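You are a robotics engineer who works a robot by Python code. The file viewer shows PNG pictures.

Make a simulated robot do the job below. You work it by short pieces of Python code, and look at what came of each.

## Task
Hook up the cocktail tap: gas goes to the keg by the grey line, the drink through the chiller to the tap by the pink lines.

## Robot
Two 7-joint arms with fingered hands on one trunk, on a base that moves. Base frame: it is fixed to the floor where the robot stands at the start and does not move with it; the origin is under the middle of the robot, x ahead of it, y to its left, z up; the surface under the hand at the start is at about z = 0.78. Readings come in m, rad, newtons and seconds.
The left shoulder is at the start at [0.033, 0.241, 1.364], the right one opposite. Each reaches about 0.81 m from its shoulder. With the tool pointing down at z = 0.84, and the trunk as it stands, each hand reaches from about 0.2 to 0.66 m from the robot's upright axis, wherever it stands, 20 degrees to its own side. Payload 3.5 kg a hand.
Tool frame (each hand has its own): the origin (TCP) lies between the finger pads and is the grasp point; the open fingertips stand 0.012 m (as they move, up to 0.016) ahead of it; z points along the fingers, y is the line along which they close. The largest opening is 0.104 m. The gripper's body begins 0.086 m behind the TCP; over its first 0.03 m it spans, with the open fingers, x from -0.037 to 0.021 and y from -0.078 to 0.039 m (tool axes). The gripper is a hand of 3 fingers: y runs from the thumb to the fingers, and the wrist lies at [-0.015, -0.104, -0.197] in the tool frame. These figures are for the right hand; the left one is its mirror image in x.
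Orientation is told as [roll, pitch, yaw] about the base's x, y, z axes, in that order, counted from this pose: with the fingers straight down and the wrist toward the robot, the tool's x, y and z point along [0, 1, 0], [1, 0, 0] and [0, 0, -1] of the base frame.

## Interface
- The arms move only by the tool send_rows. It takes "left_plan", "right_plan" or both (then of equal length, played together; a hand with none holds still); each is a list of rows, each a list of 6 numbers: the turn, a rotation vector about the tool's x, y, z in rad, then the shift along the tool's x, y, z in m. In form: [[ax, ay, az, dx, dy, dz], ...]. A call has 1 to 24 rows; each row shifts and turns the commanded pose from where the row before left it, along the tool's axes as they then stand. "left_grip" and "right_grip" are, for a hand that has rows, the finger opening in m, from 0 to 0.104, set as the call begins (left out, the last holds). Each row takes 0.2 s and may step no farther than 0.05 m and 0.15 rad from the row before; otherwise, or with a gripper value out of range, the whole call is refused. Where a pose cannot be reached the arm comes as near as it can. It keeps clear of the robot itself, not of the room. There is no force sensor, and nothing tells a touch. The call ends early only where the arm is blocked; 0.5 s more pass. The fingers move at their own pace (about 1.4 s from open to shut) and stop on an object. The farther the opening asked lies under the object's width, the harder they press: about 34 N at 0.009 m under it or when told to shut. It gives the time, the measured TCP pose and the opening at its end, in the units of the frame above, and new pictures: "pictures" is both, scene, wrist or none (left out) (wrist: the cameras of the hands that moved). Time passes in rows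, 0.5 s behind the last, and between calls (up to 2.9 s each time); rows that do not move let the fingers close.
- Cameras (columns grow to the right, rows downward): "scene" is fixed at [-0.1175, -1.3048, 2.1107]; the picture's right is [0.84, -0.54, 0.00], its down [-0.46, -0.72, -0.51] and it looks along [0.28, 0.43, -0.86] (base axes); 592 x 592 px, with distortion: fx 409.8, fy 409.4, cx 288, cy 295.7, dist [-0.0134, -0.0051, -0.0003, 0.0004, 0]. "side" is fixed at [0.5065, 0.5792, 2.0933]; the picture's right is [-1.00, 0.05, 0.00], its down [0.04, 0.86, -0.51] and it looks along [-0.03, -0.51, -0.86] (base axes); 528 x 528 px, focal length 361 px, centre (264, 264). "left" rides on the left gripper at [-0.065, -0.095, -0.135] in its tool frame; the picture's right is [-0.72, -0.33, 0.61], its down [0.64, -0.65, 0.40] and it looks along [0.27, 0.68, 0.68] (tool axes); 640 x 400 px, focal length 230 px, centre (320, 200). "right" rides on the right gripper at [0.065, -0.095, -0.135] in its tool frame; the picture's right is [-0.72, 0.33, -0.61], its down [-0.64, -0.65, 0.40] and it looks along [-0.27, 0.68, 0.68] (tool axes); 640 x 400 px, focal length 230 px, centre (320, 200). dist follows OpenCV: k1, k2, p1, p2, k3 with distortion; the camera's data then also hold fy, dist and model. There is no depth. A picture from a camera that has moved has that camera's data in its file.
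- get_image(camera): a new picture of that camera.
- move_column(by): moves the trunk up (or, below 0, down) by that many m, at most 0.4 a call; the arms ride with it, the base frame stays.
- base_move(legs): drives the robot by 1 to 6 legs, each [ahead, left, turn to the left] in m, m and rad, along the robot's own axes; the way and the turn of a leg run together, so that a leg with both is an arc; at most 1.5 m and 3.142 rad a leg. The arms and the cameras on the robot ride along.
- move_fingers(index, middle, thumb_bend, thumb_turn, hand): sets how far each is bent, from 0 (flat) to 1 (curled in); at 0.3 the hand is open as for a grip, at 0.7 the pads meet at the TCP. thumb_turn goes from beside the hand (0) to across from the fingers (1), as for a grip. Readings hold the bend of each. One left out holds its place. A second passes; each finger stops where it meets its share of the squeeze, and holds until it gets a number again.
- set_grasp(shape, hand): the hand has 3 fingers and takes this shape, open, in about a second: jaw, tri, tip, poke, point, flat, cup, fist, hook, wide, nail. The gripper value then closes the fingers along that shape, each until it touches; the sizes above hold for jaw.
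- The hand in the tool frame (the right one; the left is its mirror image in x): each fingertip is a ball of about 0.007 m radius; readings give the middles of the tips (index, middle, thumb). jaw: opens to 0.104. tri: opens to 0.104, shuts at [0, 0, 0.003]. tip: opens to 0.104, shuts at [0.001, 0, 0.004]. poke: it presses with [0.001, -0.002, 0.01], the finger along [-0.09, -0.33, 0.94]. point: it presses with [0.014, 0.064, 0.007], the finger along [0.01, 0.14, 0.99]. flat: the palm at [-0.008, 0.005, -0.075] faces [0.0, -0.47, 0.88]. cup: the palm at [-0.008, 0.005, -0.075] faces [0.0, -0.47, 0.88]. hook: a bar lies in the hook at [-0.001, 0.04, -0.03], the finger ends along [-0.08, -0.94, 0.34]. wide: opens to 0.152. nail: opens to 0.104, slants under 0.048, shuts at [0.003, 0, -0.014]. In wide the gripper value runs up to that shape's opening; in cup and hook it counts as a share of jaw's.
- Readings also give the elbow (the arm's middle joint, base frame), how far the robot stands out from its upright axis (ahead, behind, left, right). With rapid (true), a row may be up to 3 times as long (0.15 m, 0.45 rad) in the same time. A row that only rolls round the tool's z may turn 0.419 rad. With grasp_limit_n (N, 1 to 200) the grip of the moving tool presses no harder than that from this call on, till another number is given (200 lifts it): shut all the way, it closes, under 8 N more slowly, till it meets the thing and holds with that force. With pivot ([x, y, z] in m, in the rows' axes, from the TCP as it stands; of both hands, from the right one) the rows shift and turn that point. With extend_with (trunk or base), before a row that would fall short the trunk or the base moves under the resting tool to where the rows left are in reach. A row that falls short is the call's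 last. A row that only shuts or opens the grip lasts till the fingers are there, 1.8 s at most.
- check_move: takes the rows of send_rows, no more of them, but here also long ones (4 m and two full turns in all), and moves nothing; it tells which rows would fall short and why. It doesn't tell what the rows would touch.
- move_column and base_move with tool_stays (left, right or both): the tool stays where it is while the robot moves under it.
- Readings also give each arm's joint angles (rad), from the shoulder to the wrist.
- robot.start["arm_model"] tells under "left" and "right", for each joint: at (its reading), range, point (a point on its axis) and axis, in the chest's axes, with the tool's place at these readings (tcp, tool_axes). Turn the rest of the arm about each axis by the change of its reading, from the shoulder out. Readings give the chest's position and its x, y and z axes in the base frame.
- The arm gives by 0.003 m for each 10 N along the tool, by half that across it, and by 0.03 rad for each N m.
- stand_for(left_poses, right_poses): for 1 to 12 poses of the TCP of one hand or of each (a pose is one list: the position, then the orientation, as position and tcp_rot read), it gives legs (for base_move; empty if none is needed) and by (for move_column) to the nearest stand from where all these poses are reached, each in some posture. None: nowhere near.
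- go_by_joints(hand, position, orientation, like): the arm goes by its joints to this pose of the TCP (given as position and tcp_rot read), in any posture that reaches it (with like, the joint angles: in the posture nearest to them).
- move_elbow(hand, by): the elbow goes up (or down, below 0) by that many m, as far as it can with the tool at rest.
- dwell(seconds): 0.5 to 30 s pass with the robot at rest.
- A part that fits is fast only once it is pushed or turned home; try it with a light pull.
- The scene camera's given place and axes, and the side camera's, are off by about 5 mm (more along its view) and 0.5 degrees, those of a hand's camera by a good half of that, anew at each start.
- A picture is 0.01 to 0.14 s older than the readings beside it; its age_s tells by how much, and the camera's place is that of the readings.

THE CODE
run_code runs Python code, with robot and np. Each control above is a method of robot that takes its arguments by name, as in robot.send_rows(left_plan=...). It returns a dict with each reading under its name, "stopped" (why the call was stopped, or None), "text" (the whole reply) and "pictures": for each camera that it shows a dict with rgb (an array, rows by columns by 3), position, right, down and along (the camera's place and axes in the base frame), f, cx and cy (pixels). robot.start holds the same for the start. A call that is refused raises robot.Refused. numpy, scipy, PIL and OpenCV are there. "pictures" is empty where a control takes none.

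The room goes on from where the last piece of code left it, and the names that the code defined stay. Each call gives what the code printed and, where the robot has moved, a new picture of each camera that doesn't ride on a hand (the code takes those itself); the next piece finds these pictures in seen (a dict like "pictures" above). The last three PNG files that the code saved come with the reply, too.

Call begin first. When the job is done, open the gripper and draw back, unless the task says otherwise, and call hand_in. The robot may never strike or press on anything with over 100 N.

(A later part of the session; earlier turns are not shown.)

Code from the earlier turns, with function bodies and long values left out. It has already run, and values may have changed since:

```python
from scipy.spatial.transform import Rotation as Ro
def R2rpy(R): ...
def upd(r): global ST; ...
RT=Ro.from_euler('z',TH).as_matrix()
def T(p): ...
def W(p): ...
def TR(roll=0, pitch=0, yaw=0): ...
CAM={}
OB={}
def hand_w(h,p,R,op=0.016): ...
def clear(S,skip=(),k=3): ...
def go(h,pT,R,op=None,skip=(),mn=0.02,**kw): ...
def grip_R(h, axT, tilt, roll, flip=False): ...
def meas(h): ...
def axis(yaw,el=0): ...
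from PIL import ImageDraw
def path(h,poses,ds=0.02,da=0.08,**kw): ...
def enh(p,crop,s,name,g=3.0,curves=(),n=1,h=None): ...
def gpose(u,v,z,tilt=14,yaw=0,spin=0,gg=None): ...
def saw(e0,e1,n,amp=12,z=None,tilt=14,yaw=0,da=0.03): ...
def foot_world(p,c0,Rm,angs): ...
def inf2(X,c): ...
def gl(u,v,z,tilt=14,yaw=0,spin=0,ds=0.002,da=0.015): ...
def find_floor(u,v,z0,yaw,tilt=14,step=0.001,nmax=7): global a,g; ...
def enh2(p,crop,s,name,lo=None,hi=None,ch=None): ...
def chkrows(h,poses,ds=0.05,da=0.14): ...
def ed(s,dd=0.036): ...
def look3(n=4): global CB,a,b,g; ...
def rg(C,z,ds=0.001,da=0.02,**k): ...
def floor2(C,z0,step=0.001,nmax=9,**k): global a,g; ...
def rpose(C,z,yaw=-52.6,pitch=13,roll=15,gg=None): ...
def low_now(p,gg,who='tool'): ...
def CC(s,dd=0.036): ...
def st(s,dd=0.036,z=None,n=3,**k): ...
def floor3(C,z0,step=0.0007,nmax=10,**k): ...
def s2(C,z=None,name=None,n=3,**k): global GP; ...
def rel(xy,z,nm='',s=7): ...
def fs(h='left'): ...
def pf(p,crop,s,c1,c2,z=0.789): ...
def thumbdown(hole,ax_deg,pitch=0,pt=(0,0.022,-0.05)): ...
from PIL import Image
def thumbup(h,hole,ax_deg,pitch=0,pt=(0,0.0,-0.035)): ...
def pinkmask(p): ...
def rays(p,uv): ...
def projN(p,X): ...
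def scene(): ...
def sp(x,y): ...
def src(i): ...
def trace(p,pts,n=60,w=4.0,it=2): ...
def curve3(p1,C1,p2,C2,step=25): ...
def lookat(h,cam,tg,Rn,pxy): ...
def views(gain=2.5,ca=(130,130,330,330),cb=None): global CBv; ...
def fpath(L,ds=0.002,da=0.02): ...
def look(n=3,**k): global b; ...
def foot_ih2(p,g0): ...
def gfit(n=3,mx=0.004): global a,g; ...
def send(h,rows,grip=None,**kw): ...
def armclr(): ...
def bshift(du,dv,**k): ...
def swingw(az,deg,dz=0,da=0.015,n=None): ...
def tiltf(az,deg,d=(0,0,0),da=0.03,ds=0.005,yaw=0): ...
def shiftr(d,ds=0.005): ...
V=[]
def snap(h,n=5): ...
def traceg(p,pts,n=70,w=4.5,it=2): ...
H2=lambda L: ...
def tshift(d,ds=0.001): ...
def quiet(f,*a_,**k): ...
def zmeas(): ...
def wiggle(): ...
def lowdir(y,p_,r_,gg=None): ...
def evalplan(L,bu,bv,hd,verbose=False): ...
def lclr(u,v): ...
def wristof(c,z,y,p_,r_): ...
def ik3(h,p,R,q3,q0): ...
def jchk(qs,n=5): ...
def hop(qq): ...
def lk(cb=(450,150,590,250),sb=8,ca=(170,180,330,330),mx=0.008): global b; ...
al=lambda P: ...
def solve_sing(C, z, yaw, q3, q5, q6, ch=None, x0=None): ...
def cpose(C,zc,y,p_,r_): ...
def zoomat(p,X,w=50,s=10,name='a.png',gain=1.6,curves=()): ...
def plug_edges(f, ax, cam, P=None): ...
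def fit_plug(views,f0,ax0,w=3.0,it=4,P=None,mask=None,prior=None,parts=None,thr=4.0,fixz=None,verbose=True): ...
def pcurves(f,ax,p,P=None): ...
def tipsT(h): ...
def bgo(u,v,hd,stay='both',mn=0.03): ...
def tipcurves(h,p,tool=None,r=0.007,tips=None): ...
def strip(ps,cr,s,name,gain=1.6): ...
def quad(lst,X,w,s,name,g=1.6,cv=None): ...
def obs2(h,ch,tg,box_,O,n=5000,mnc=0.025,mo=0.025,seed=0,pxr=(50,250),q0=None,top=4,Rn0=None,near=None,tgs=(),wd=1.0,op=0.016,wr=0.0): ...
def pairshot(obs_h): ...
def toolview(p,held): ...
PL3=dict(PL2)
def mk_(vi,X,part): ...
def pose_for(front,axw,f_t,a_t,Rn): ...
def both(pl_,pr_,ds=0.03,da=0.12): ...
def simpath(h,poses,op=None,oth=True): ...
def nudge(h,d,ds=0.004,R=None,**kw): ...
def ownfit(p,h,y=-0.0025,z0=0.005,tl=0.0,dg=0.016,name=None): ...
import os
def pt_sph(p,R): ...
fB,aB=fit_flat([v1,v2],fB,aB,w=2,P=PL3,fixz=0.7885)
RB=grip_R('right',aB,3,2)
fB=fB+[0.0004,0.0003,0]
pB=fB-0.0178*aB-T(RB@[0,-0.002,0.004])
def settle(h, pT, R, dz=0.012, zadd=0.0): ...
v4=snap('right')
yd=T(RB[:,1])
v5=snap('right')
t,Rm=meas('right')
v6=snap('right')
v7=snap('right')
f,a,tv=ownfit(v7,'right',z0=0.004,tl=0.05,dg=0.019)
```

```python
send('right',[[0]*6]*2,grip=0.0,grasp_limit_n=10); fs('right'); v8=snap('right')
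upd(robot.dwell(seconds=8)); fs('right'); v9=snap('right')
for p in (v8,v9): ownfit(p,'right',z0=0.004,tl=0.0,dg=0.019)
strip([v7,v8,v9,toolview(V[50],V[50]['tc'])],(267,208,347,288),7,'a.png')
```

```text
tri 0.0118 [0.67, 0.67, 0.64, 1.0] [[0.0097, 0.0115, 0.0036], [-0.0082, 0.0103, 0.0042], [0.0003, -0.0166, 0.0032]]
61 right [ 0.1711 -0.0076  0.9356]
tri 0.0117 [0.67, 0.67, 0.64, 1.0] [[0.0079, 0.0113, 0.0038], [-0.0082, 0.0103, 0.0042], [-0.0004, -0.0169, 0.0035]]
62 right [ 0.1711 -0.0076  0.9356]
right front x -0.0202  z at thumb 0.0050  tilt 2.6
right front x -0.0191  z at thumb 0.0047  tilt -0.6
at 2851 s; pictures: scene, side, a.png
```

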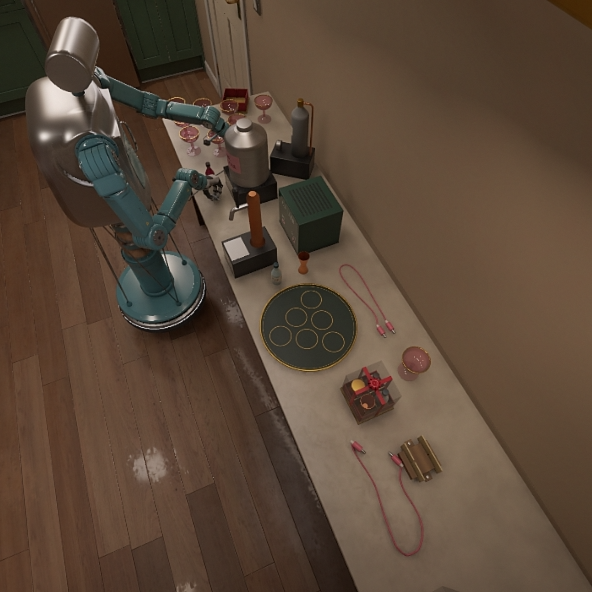

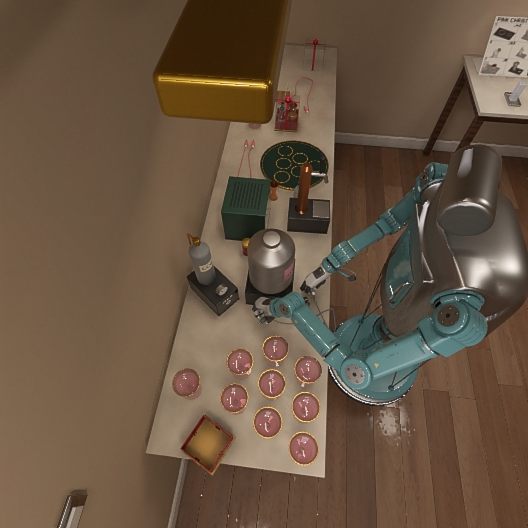

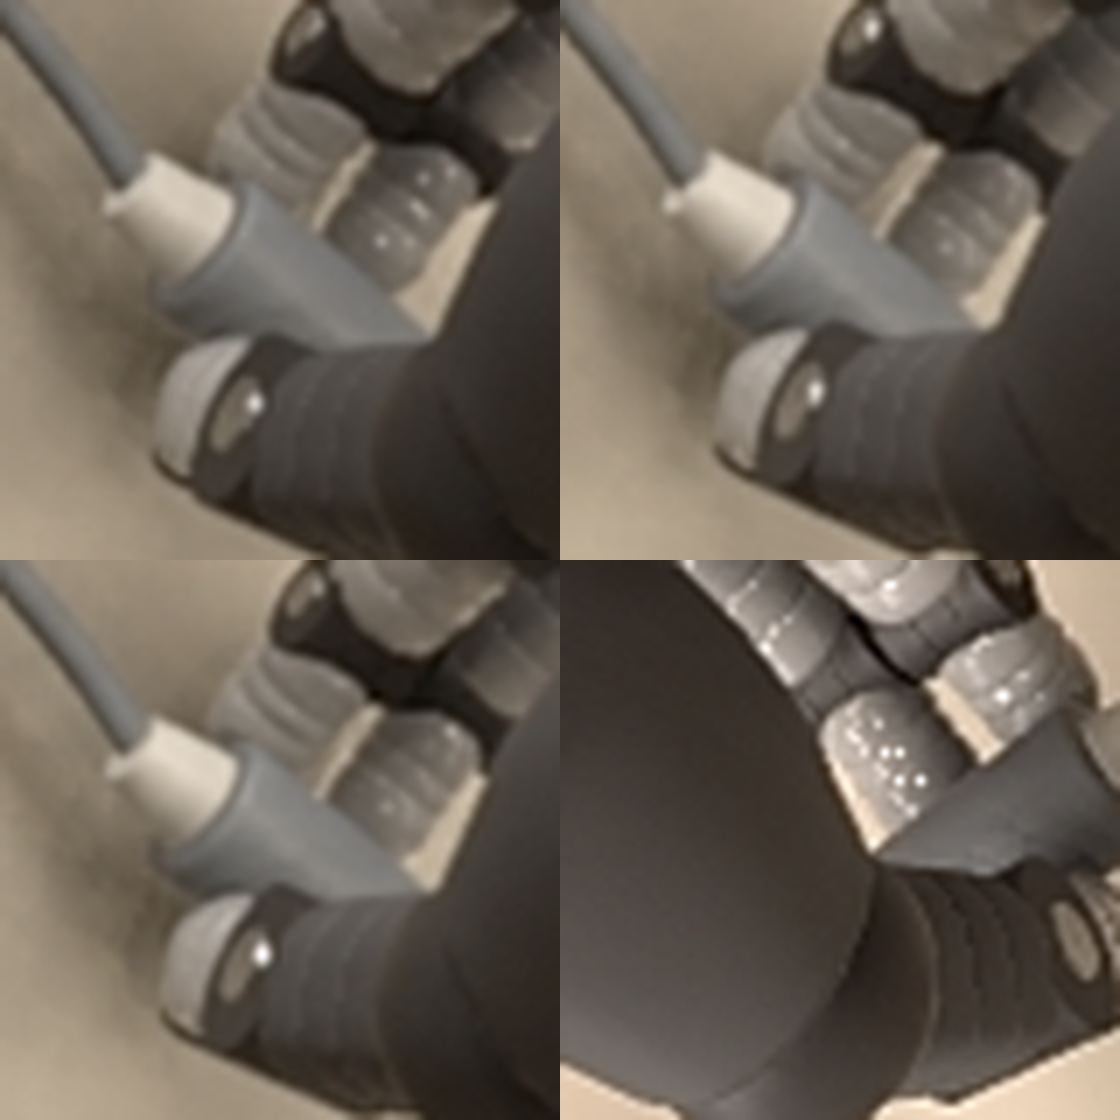

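```python
send('right',[[0]*6],grip=0.0,grasp_limit_n=3); fs('right'); v10=snap('right')
def mir(p):
    q=dict(p); q['rgb']=p['rgb'][:,::-1].copy(); return q
ims=[]
for p,c in ((v10,(267,208,347,288)),(mir(V[27]),(264,207,344,287)),(V[36],(267,208,347,288)),(mir(V[50]),(264,207,344,287))):
    enh(p,c,8,'tmp.png',g=1.7); im=Image.open('tmp.png').copy(); d=ImageDraw.Draw(im)
    for k in range(0,640,80): d.line([(k,0),(k,640)],fill=(0,160,0)); d.line([(0,k),(640,k)],fill=(0,160,0))
    ims.append(np.array(im))
Image.fromarray(np.vstack([np.hstack(ims[:2]),np.hstack(ims[2:])])).save('a.png'); os.remove('tmp.png'); print(CAM)
```

```text
tri 0.0116 [0.67, 0.67, 0.64, 1.0] [[0.0079, 0.0113, 0.0038], [-0.0092, 0.0116, 0.0043], [-0.0008, -0.0187, 0.0029]]
63 right [ 0.1711 -0.0076  0.9356]
{'left': (array([-0.065, -0.095, -0.135]), array([[-0.7188,  0.6411,  0.2689],
       [-0.3258, -0.6523,  0.6844],
       [ 0.6141,  0.4043,  0.6777]])), 'right': (array([ 0.065, -0.095, -0.135]), array([[-0.7192, -0.6409, -0.2684],
       [ 0.3268, -0.6529,  0.6834],
       [-0.6132,  0.4037,  0.679 ]]))}
at 2852 s; pictures: scene, side, a.png
```

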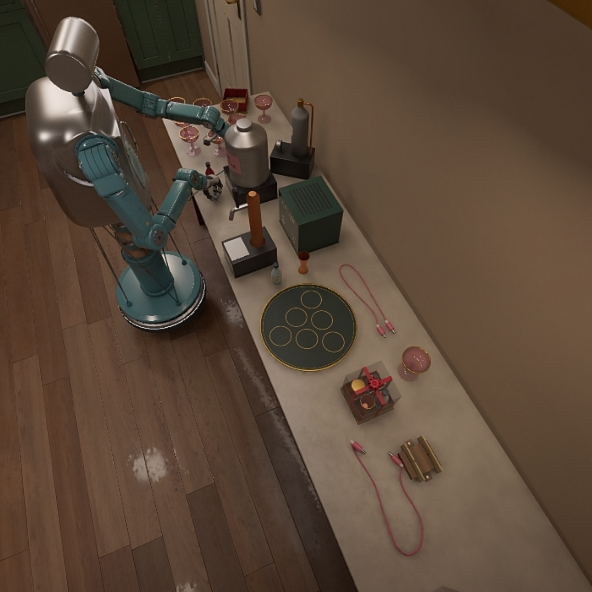

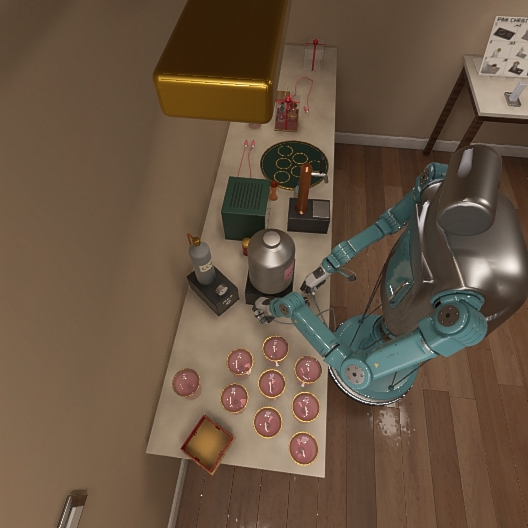

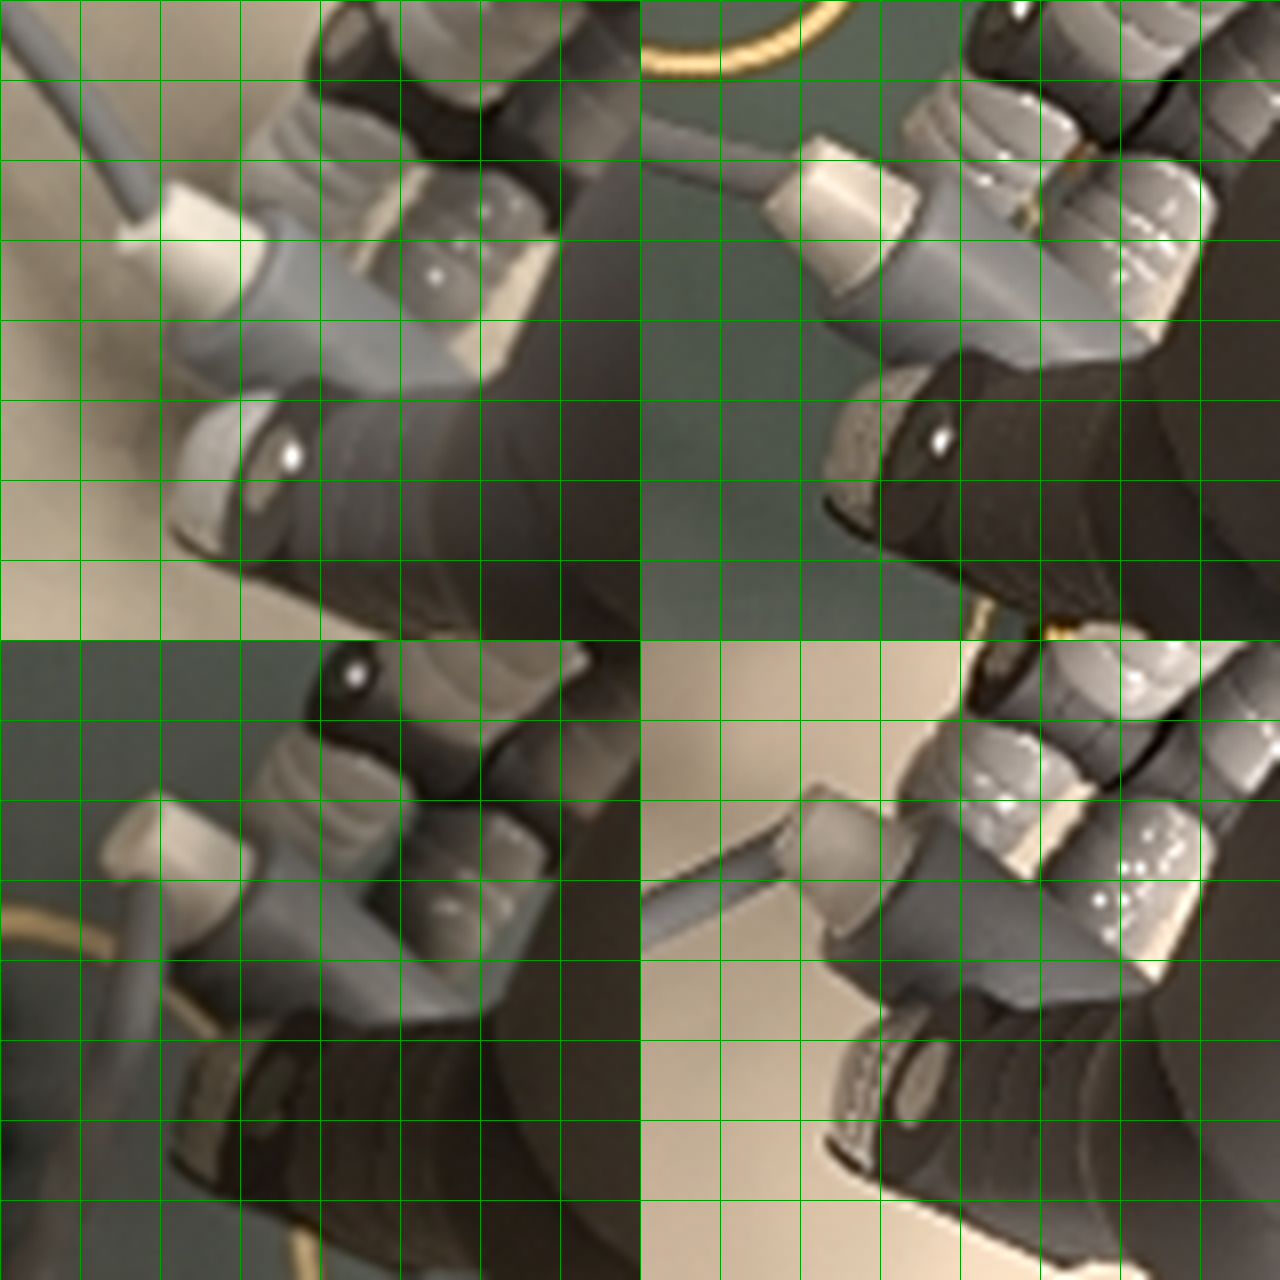

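```python
Ran=grip_R('right',axis(-90),6,45); nA=np.array([0.7071,0,-0.7071])
apex=np.array([0.374,-0.093,0.87]); cB=np.array([0,-0.003,0.005])
pan=apex-0.0087*nA-T(Ran@cB); print(pan,np.degrees(R2rpy(RT.T@Ran)))
P_=[([0.305,-0.04,0.86],TR(-4,-20,20)),(pan-0.03*nA,Ran),(pan-0.004*nA,Ran)]
print(simpath('right',P_)); print(clear(hand_w('right',W(pan+0.0025*nA),Ran,0.016),k=4))
path('right',P_[:2],ds=0.015,da=0.1)
a=snap('right')
edge=[[W([0.374,v_,0.87]) for v_ in np.arange(-0.114,0.06,0.004)]+[W([0.374,-0.114,z_]) for z_ in np.arange(0.78,0.87,0.004)]+[W([u_,-0.114,0.87]) for u_ in np.arange(0.374,0.45,0.004)]]
enh(a,(150,150,450,400),4,'a.png',g=1.8,curves=edge)
```

```text
[ 0.3665 -0.0925  0.8818] [ -6. -45.   0.]
sim right ikerr 0.0000 [(0.0307, 'h:kegb'), (0.0367, 'h:keg'), (0.0384, 'h:table'), (0.1266, 'a:keg')] other 0.100 q [-0.03  0.28 -0.68  2.11 -0.32 -0.94  0.46]
sim right ikerr 0.0001 [(0.0278, 'h:keg'), (0.0304, 'h:kegb'), (0.0608, 'h:kegn'), (0.1392, 'a:table')] other 0.123 q [-0.23  0.07 -0.52  2.   -1.26 -0.61  1.09]
sim right ikerr 0.0000 [(0.0098, 'h:kegb'), (0.0121, 'h:keg'), (0.0451, 'h:kegn'), (0.1186, 'a:table')] other 0.145 q [-0.18  0.05 -0.5   1.89 -1.3  -0.58  1.17]
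(np.float64(8.762061011228978e-05), 0.0098, 0.10000911534800919)
[(0.0067, 'kegb'), (0.0075, 'keg'), (0.0405, 'kegn'), (0.0766, 'table')]
right T [ 0.3475 -0.0919  0.9029] err mm [ 2.2  0.6 -0.1] rot [-6. -5.  6.] q [-0.14, 0.209, -0.651, 1.993, -1.227, -0.773, 1.182]
64 right [ 0.183  -0.0132  0.9275]
at 2855 s; pictures: scene, side, a.png
```

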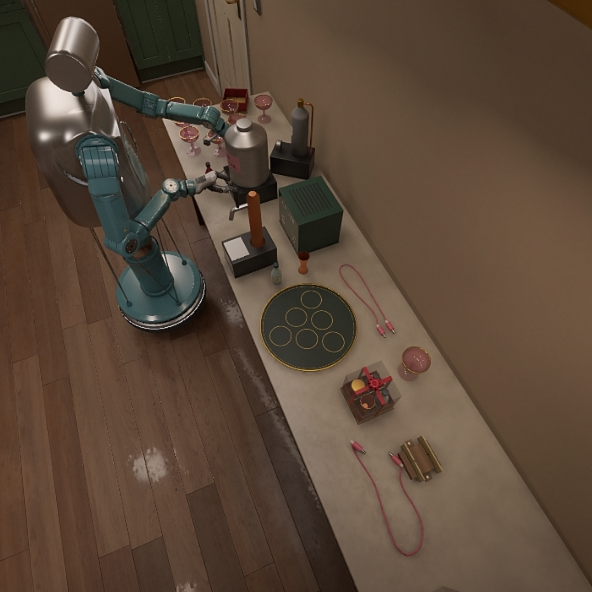

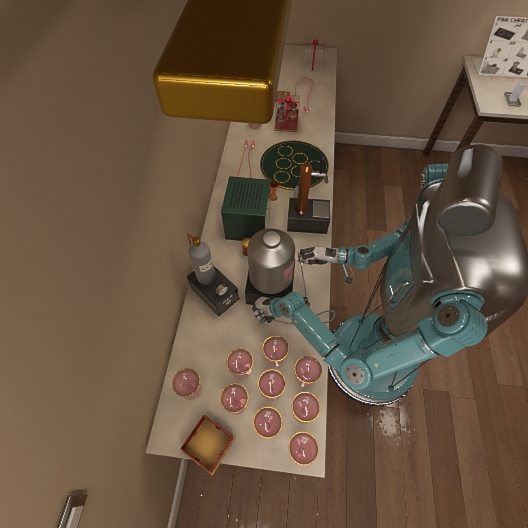

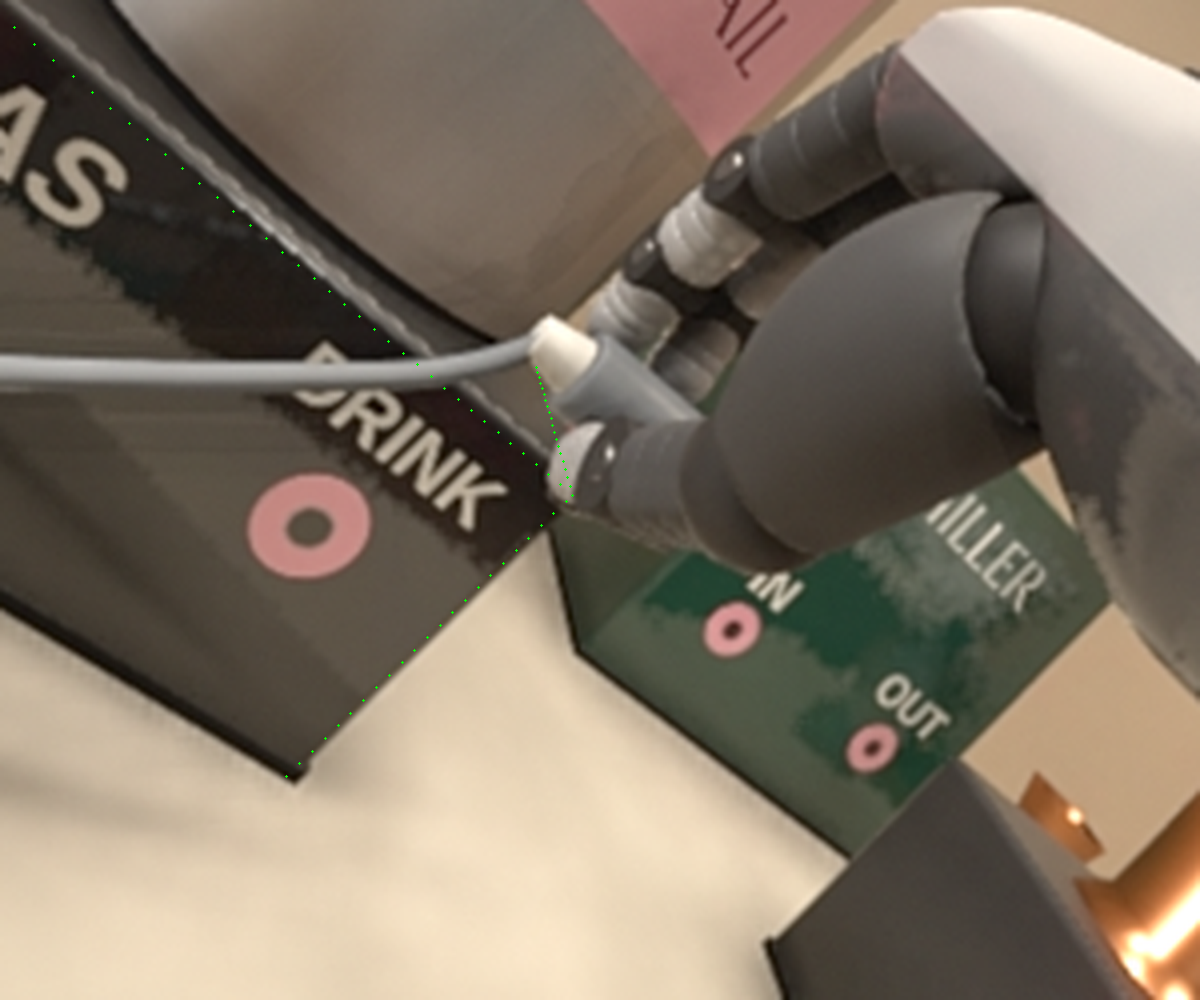

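```python
OB['kegb']=('b',np.array([0.464,-0.0265,0.8275]),np.array([0.09,0.0875,0.0475]),0.0)
apex=np.array([0.374,-0.093,0.875]); pan=apex-0.0087*nA-T(Ran@cB)
path('right',[(pan-0.008*nA-[0.002,0,0],Ran)],ds=0.008)
t,Rm=meas('right'); e=T(t)-(pan-0.008*nA); print(e)
sq=[snap('right')]
def seat_view(lst,name,crop=(267,208,347,288),line=((281,201),(486,361))):
    ims=[]
    for p in lst:
        enh(p,crop,8,'tmp.png',g=1.7); im=Image.open('tmp.png').copy(); d=ImageDraw.Draw(im); d.line(line,fill=(0,255,0)); ims.append(np.array(im))
    while len(ims)%2: ims.append(ims[-1]*0)
    Image.fromarray(np.vstack([np.hstack(ims[i:i+2]) for i in range(0,len(ims),2)])).save(name); os.remove('tmp.png')
nudge('right',-e+0.007*nA,ds=0.003); t,Rm=meas('right'); print('gap',(T(t)-pan)@nA,T(t)-pan); sq.append(snap('right'))
nudge('right',0.002*nA,ds=0.002); t,Rm=meas('right'); print('gap',(T(t)-pan)@nA,T(t)-pan); sq.append(snap('right'))
seat_view(sq,'a.png'); fs('right')
```

```text
right T [ 0.3609 -0.0914  0.8926] err mm [2.1 1.  0.2] rot [-5. -1.  5.] q [-0.082, 0.222, -0.668, 1.927, -1.223, -0.784, 1.23]
[-0.0005  0.0003  0.0003]
65 right [ 0.1965 -0.0124  0.9174]
right T [ 0.3636 -0.0903  0.8866] err mm [-0.6  2.5 -0.6] rot [-5. -1.  5.] q [-0.072, 0.215, -0.665, 1.895, -1.239, -0.773, 1.255]
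gap -0.0016410463537009452 [-0.0025  0.0013 -0.0002]
66 right [ 0.2004 -0.0121  0.9113]
right T [ 0.3661 -0.0919  0.8872] err mm [0.5 0.9 1.4] rot [-5. -1.  6.] q [-0.068, 0.216, -0.661, 1.89, -1.237, -0.77, 1.258]
gap 0.00021953033045462832 [ 0.0001  0.     -0.0002]
67 right [ 0.2036 -0.0127  0.9108]
tri 0.0102 [0.66, 0.66, 0.64, 1.0] [[0.0084, 0.0114, 0.0031], [-0.0084, 0.0113, 0.0039], [-0.0009, -0.0182, 0.0039]]
at 2859 s; pictures: scene, side, a.png
```

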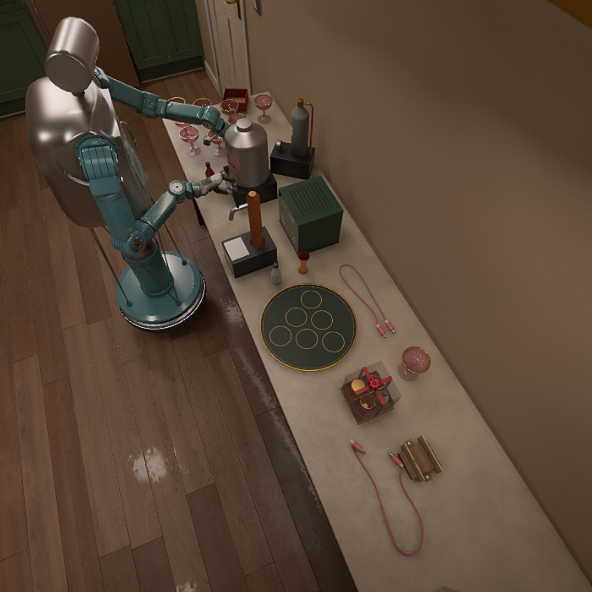

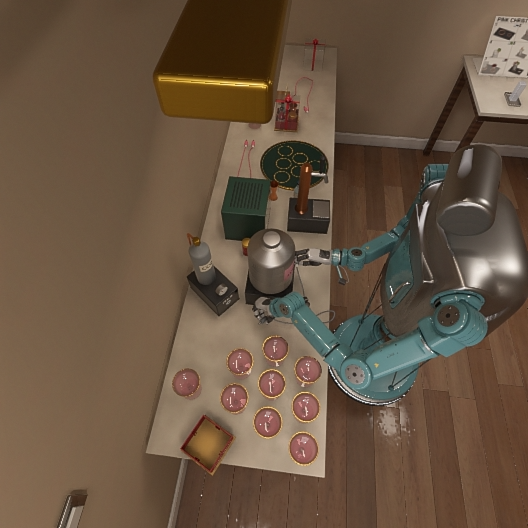

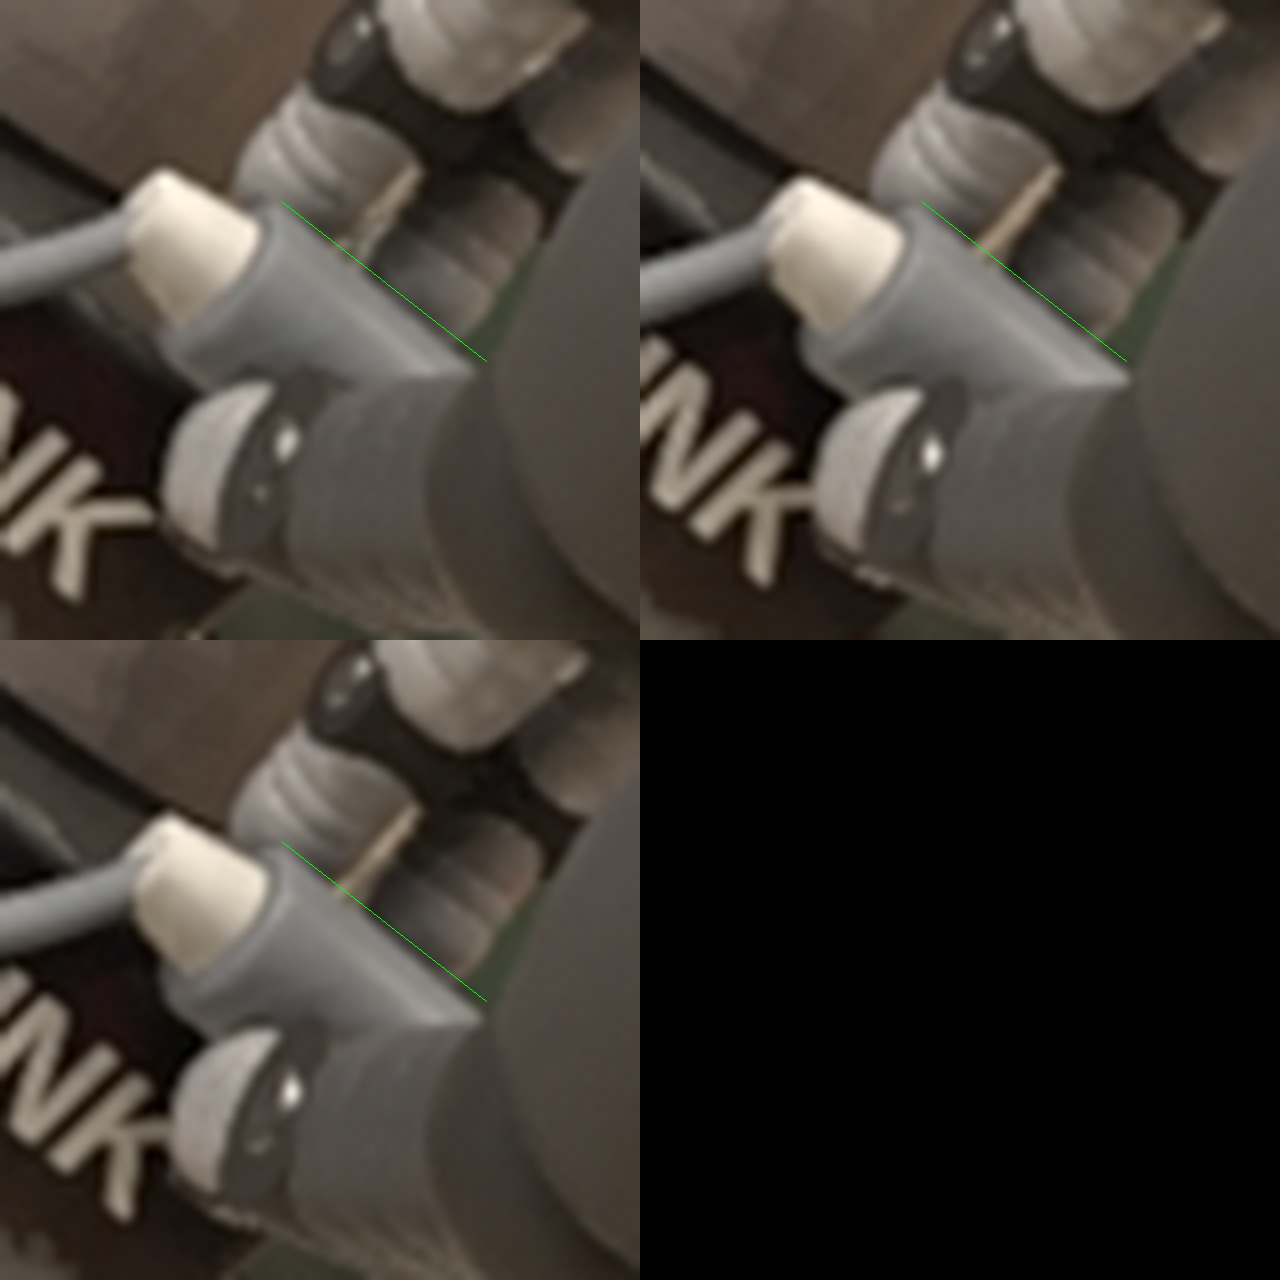

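```python
sq=[sq[-1]]
for k in range(2):
    nudge('right',0.0016*nA,ds=0.002); t,Rm=meas('right'); print('gap',(T(t)-pan)@nA,T(t)-pan); sq.append(snap('right')); fs('right')
seat_view(sq,'a.png')
```

```text
right T [ 0.3664 -0.0915  0.887 ] err mm [-0.4  1.2  2.3] rot [-4. -5.  6.] q [-0.066, 0.215, -0.661, 1.887, -1.237, -0.768, 1.258]
gap 0.0004891596456791125 [ 0.0003  0.0003 -0.0004]
68 right [ 0.204  -0.0123  0.9105]
tri 0.0103 [0.67, 0.66, 0.65, 1.0] [[0.0084, 0.0114, 0.0031], [-0.0084, 0.0113, 0.0039], [-0.0012, -0.0182, 0.0038]]
right T [ 0.3685 -0.0919  0.8864] err mm [0.6 0.9 2.8] rot [-6. -3.  3.] q [-0.063, 0.213, -0.661, 1.883, -1.237, -0.768, 1.258]
gap 0.0015846245733275733 [ 0.0014  0.0003 -0.0009]
69 right [ 0.2045 -0.0125  0.9094]
tri 0.0104 [0.67, 0.67, 0.66, 1.0] [[0.0084, 0.0114, 0.0031], [-0.008, 0.0113, 0.0038], [0.0003, -0.0183, 0.0039]]
at 2861 s; pictures: scene, side, a.png
```

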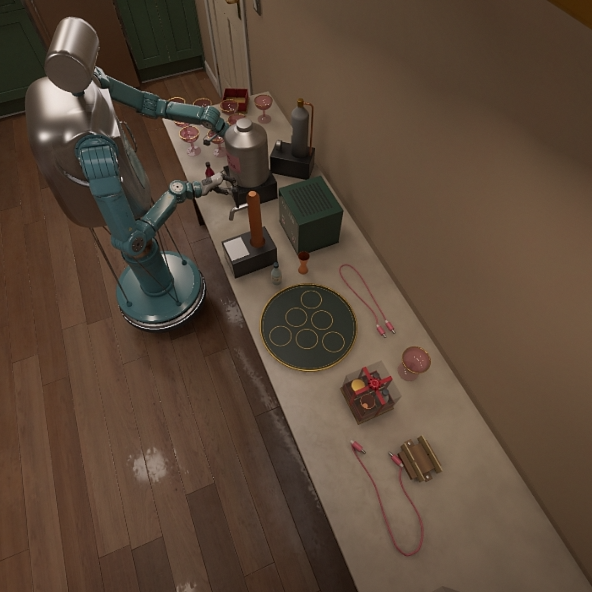

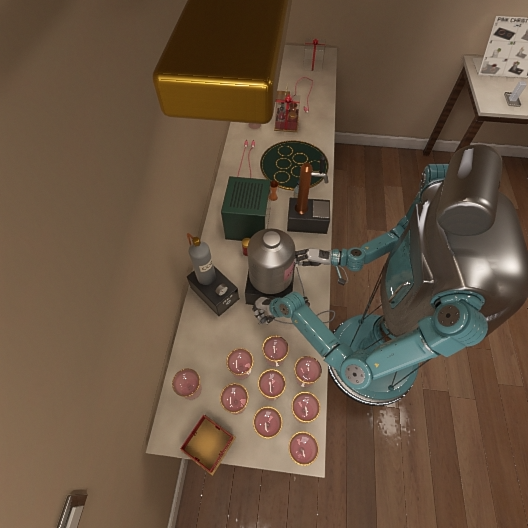

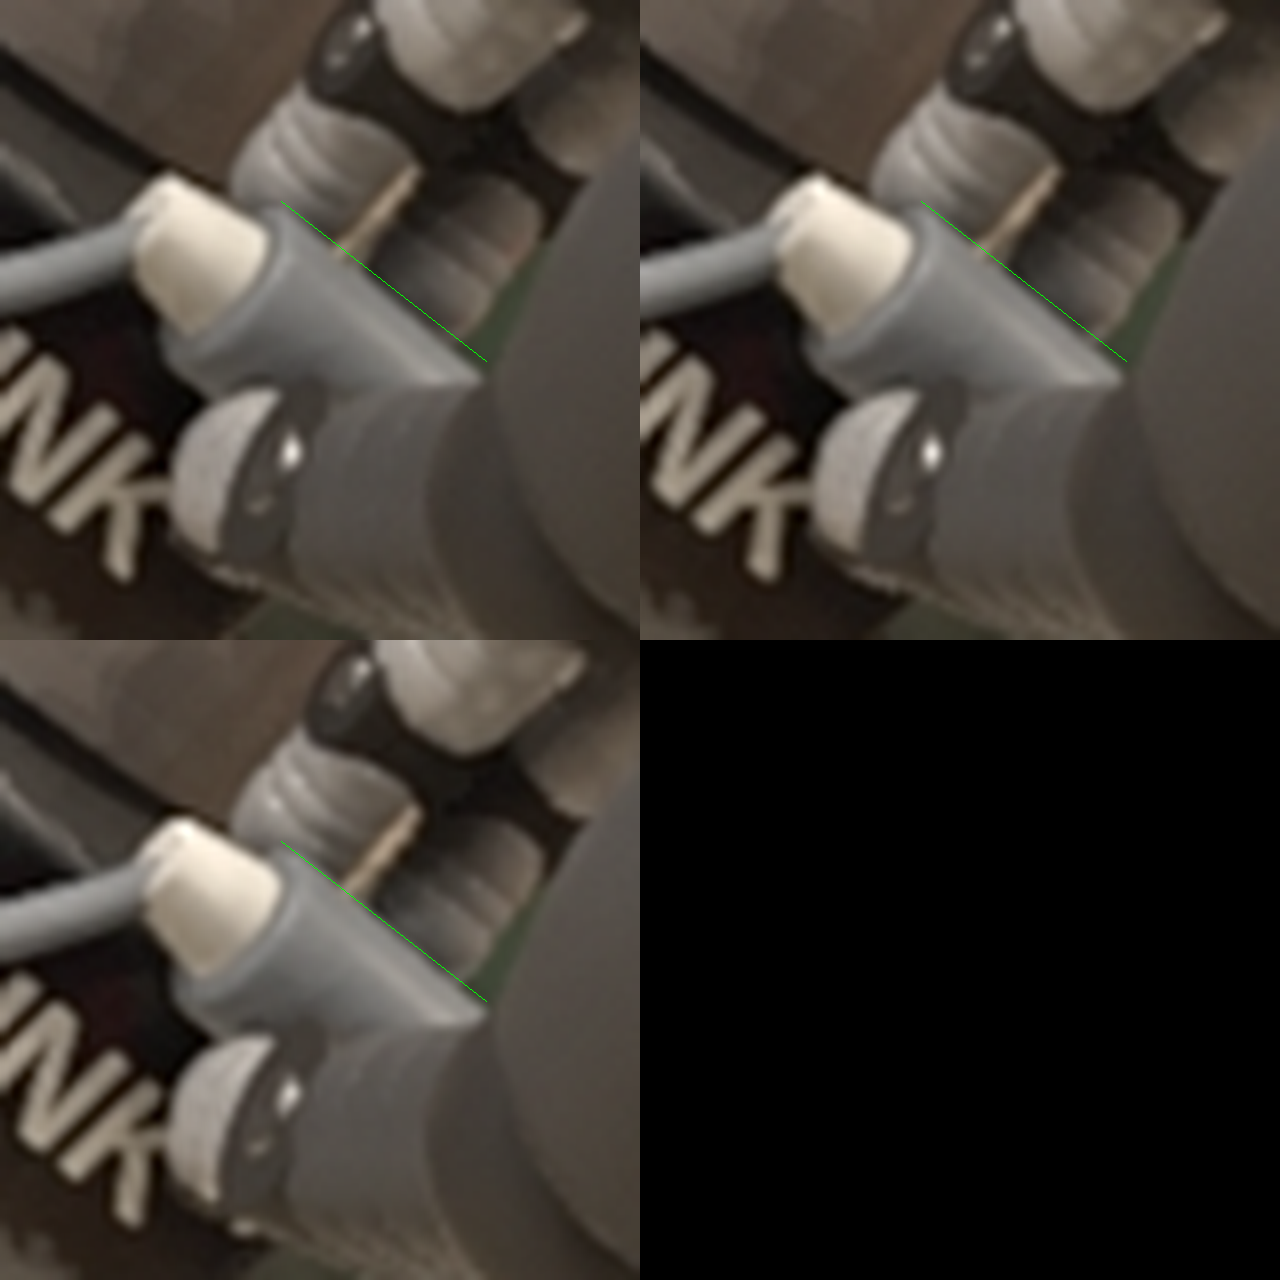

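```python
sq=[sq[-1]]
nudge('right',0.0011*nA,ds=0.002); t,Rm=meas('right'); print('gap',(T(t)-pan)@nA,T(t)-pan); sq.append(snap('right')); fs('right')
nudge('right',-0.02*nA,ds=0.006); sq.append(snap('right')); fs('right')
f,a,tv=ownfit(sq[-1],'right',y=-0.0033,z0=0.003,tl=0.08,dg=0.019)
seat_view(sq,'a.png')
```

```text
right T [ 0.3693 -0.0929  0.8849] err mm [ 0.6 -0.1  2.1] rot [-4. -4.  6.] q [-0.058, 0.209, -0.66, 1.871, -1.241, -0.763, 1.265]
gap 0.004338807018662675 [ 0.0036 -0.0006 -0.0025]
70 right [ 0.2076 -0.0134  0.908 ]
tri 0.0098 [0.67, 0.67, 0.66, 1.0] [[0.0079, 0.0102, 0.0032], [-0.008, 0.0113, 0.0038], [0.0003, -0.0183, 0.0039]]
right T [ 0.355  -0.0922  0.8972] err mm [0.5 0.5 0.3] rot [-5.  0.  5.] q [-0.099, 0.223, -0.665, 1.955, -1.218, -0.785, 1.211]
71 right [ 0.1925 -0.0127  0.9213]
tri 0.0097 [0.67, 0.67, 0.66, 1.0] [[0.0091, 0.0104, 0.0029], [-0.008, 0.0113, 0.0038], [0.0005, -0.017, 0.0037]]
right front x -0.0183  z at thumb -0.0000  tilt 5.8
at 2864 s; pictures: scene, side, a.png
```

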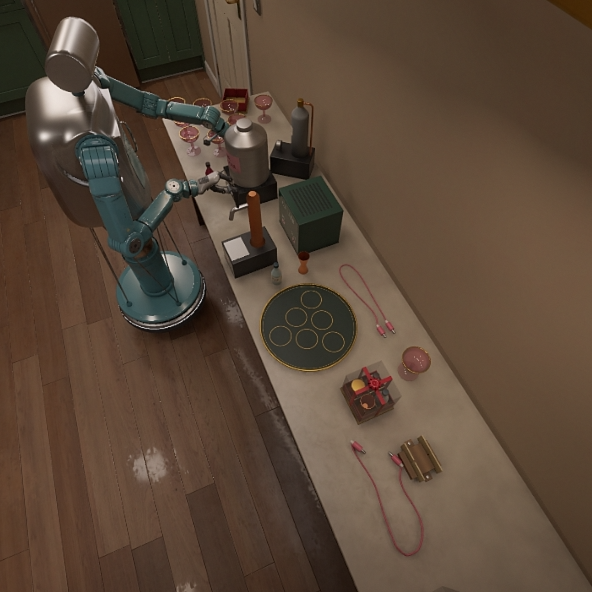

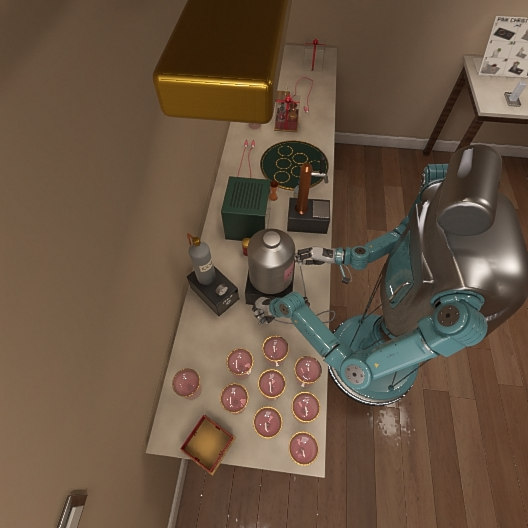

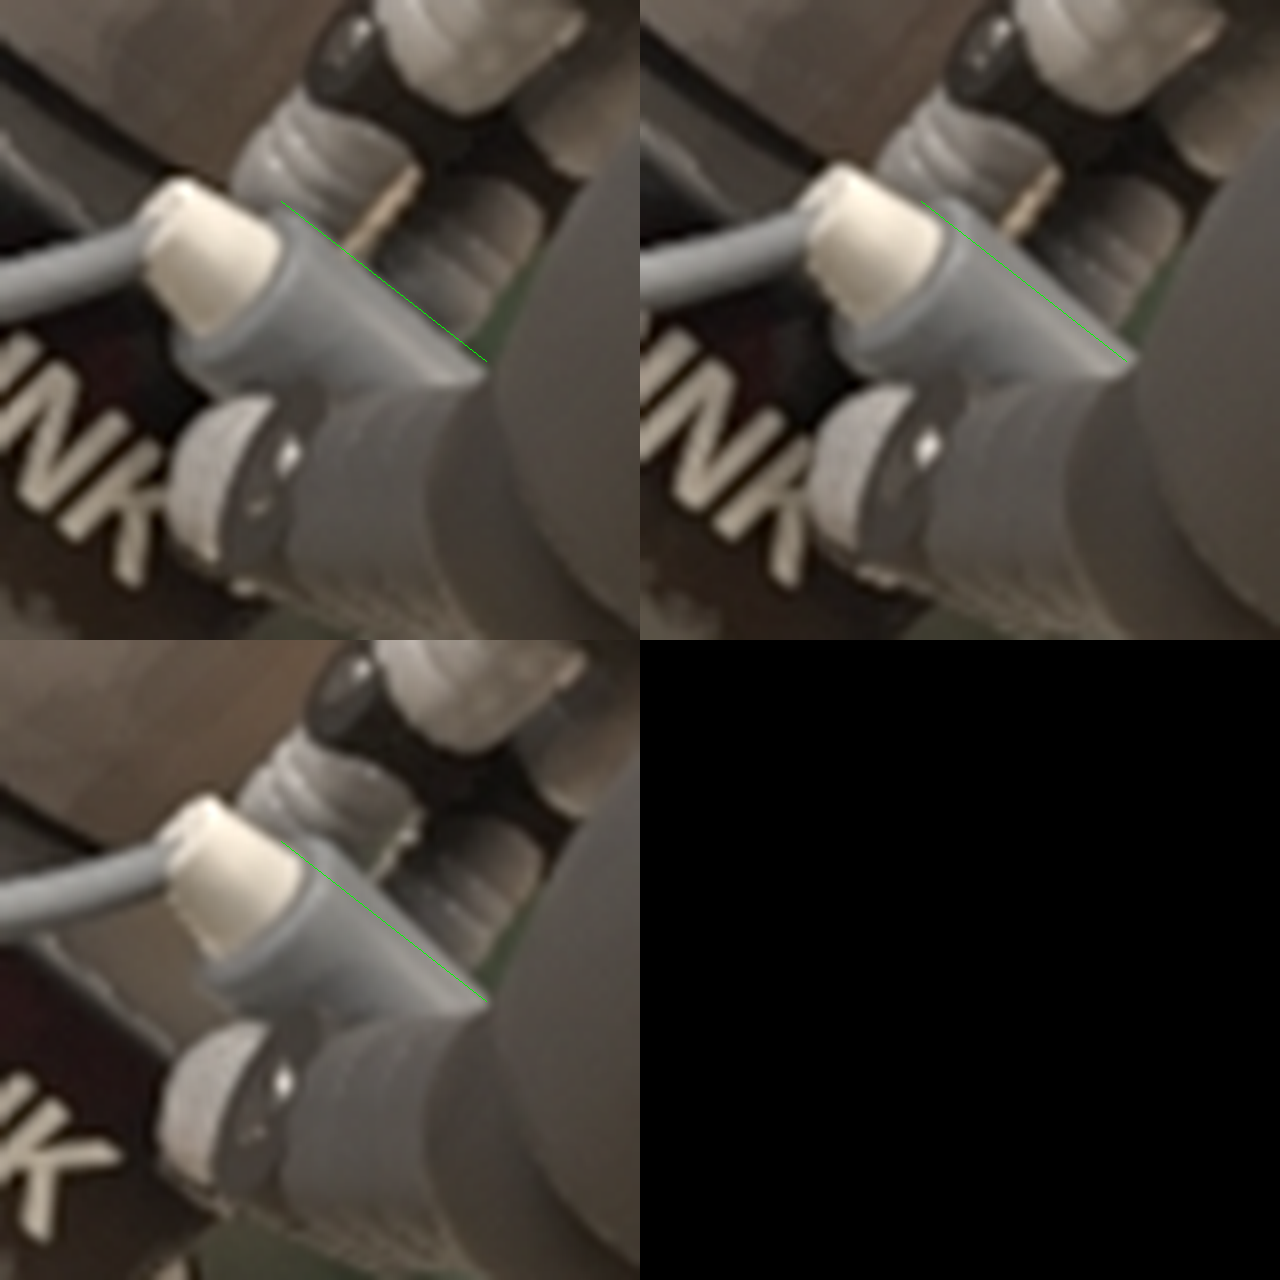

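```python
sq=[sq[-1]]
upd(robot.dwell(seconds=6)); sq.append(snap('right')); fs('right')
send('right',[[0]*6]*2,grip=0.0,grasp_limit_n=10); sq.append(snap('right')); fs('right')
upd(robot.dwell(seconds=3)); sq.append(snap('right')); fs('right')
send('right',[[0]*6],grip=0.0,grasp_limit_n=3)
seat_view(sq,'a.png')
```

```text
72 right [ 0.1926 -0.0127  0.9213]
tri 0.0116 [0.67, 0.67, 0.64, 1.0] [[0.0091, 0.0104, 0.0029], [-0.0088, 0.0115, 0.0043], [-0.0013, -0.0173, 0.0032]]
73 right [ 0.1926 -0.0127  0.9213]
tri 0.0103 [0.68, 0.67, 0.64, 1.0] [[0.0094, 0.0101, 0.0037], [-0.0093, 0.0105, 0.004], [-0.0023, -0.0156, 0.0031]]
74 right [ 0.1926 -0.0127  0.9213]
tri 0.0103 [0.68, 0.67, 0.64, 1.0] [[0.0094, 0.0101, 0.0037], [-0.0093, 0.0105, 0.004], [-0.0023, -0.0156, 0.0031]]
at 2876 s; pictures: scene, side, a.png
```

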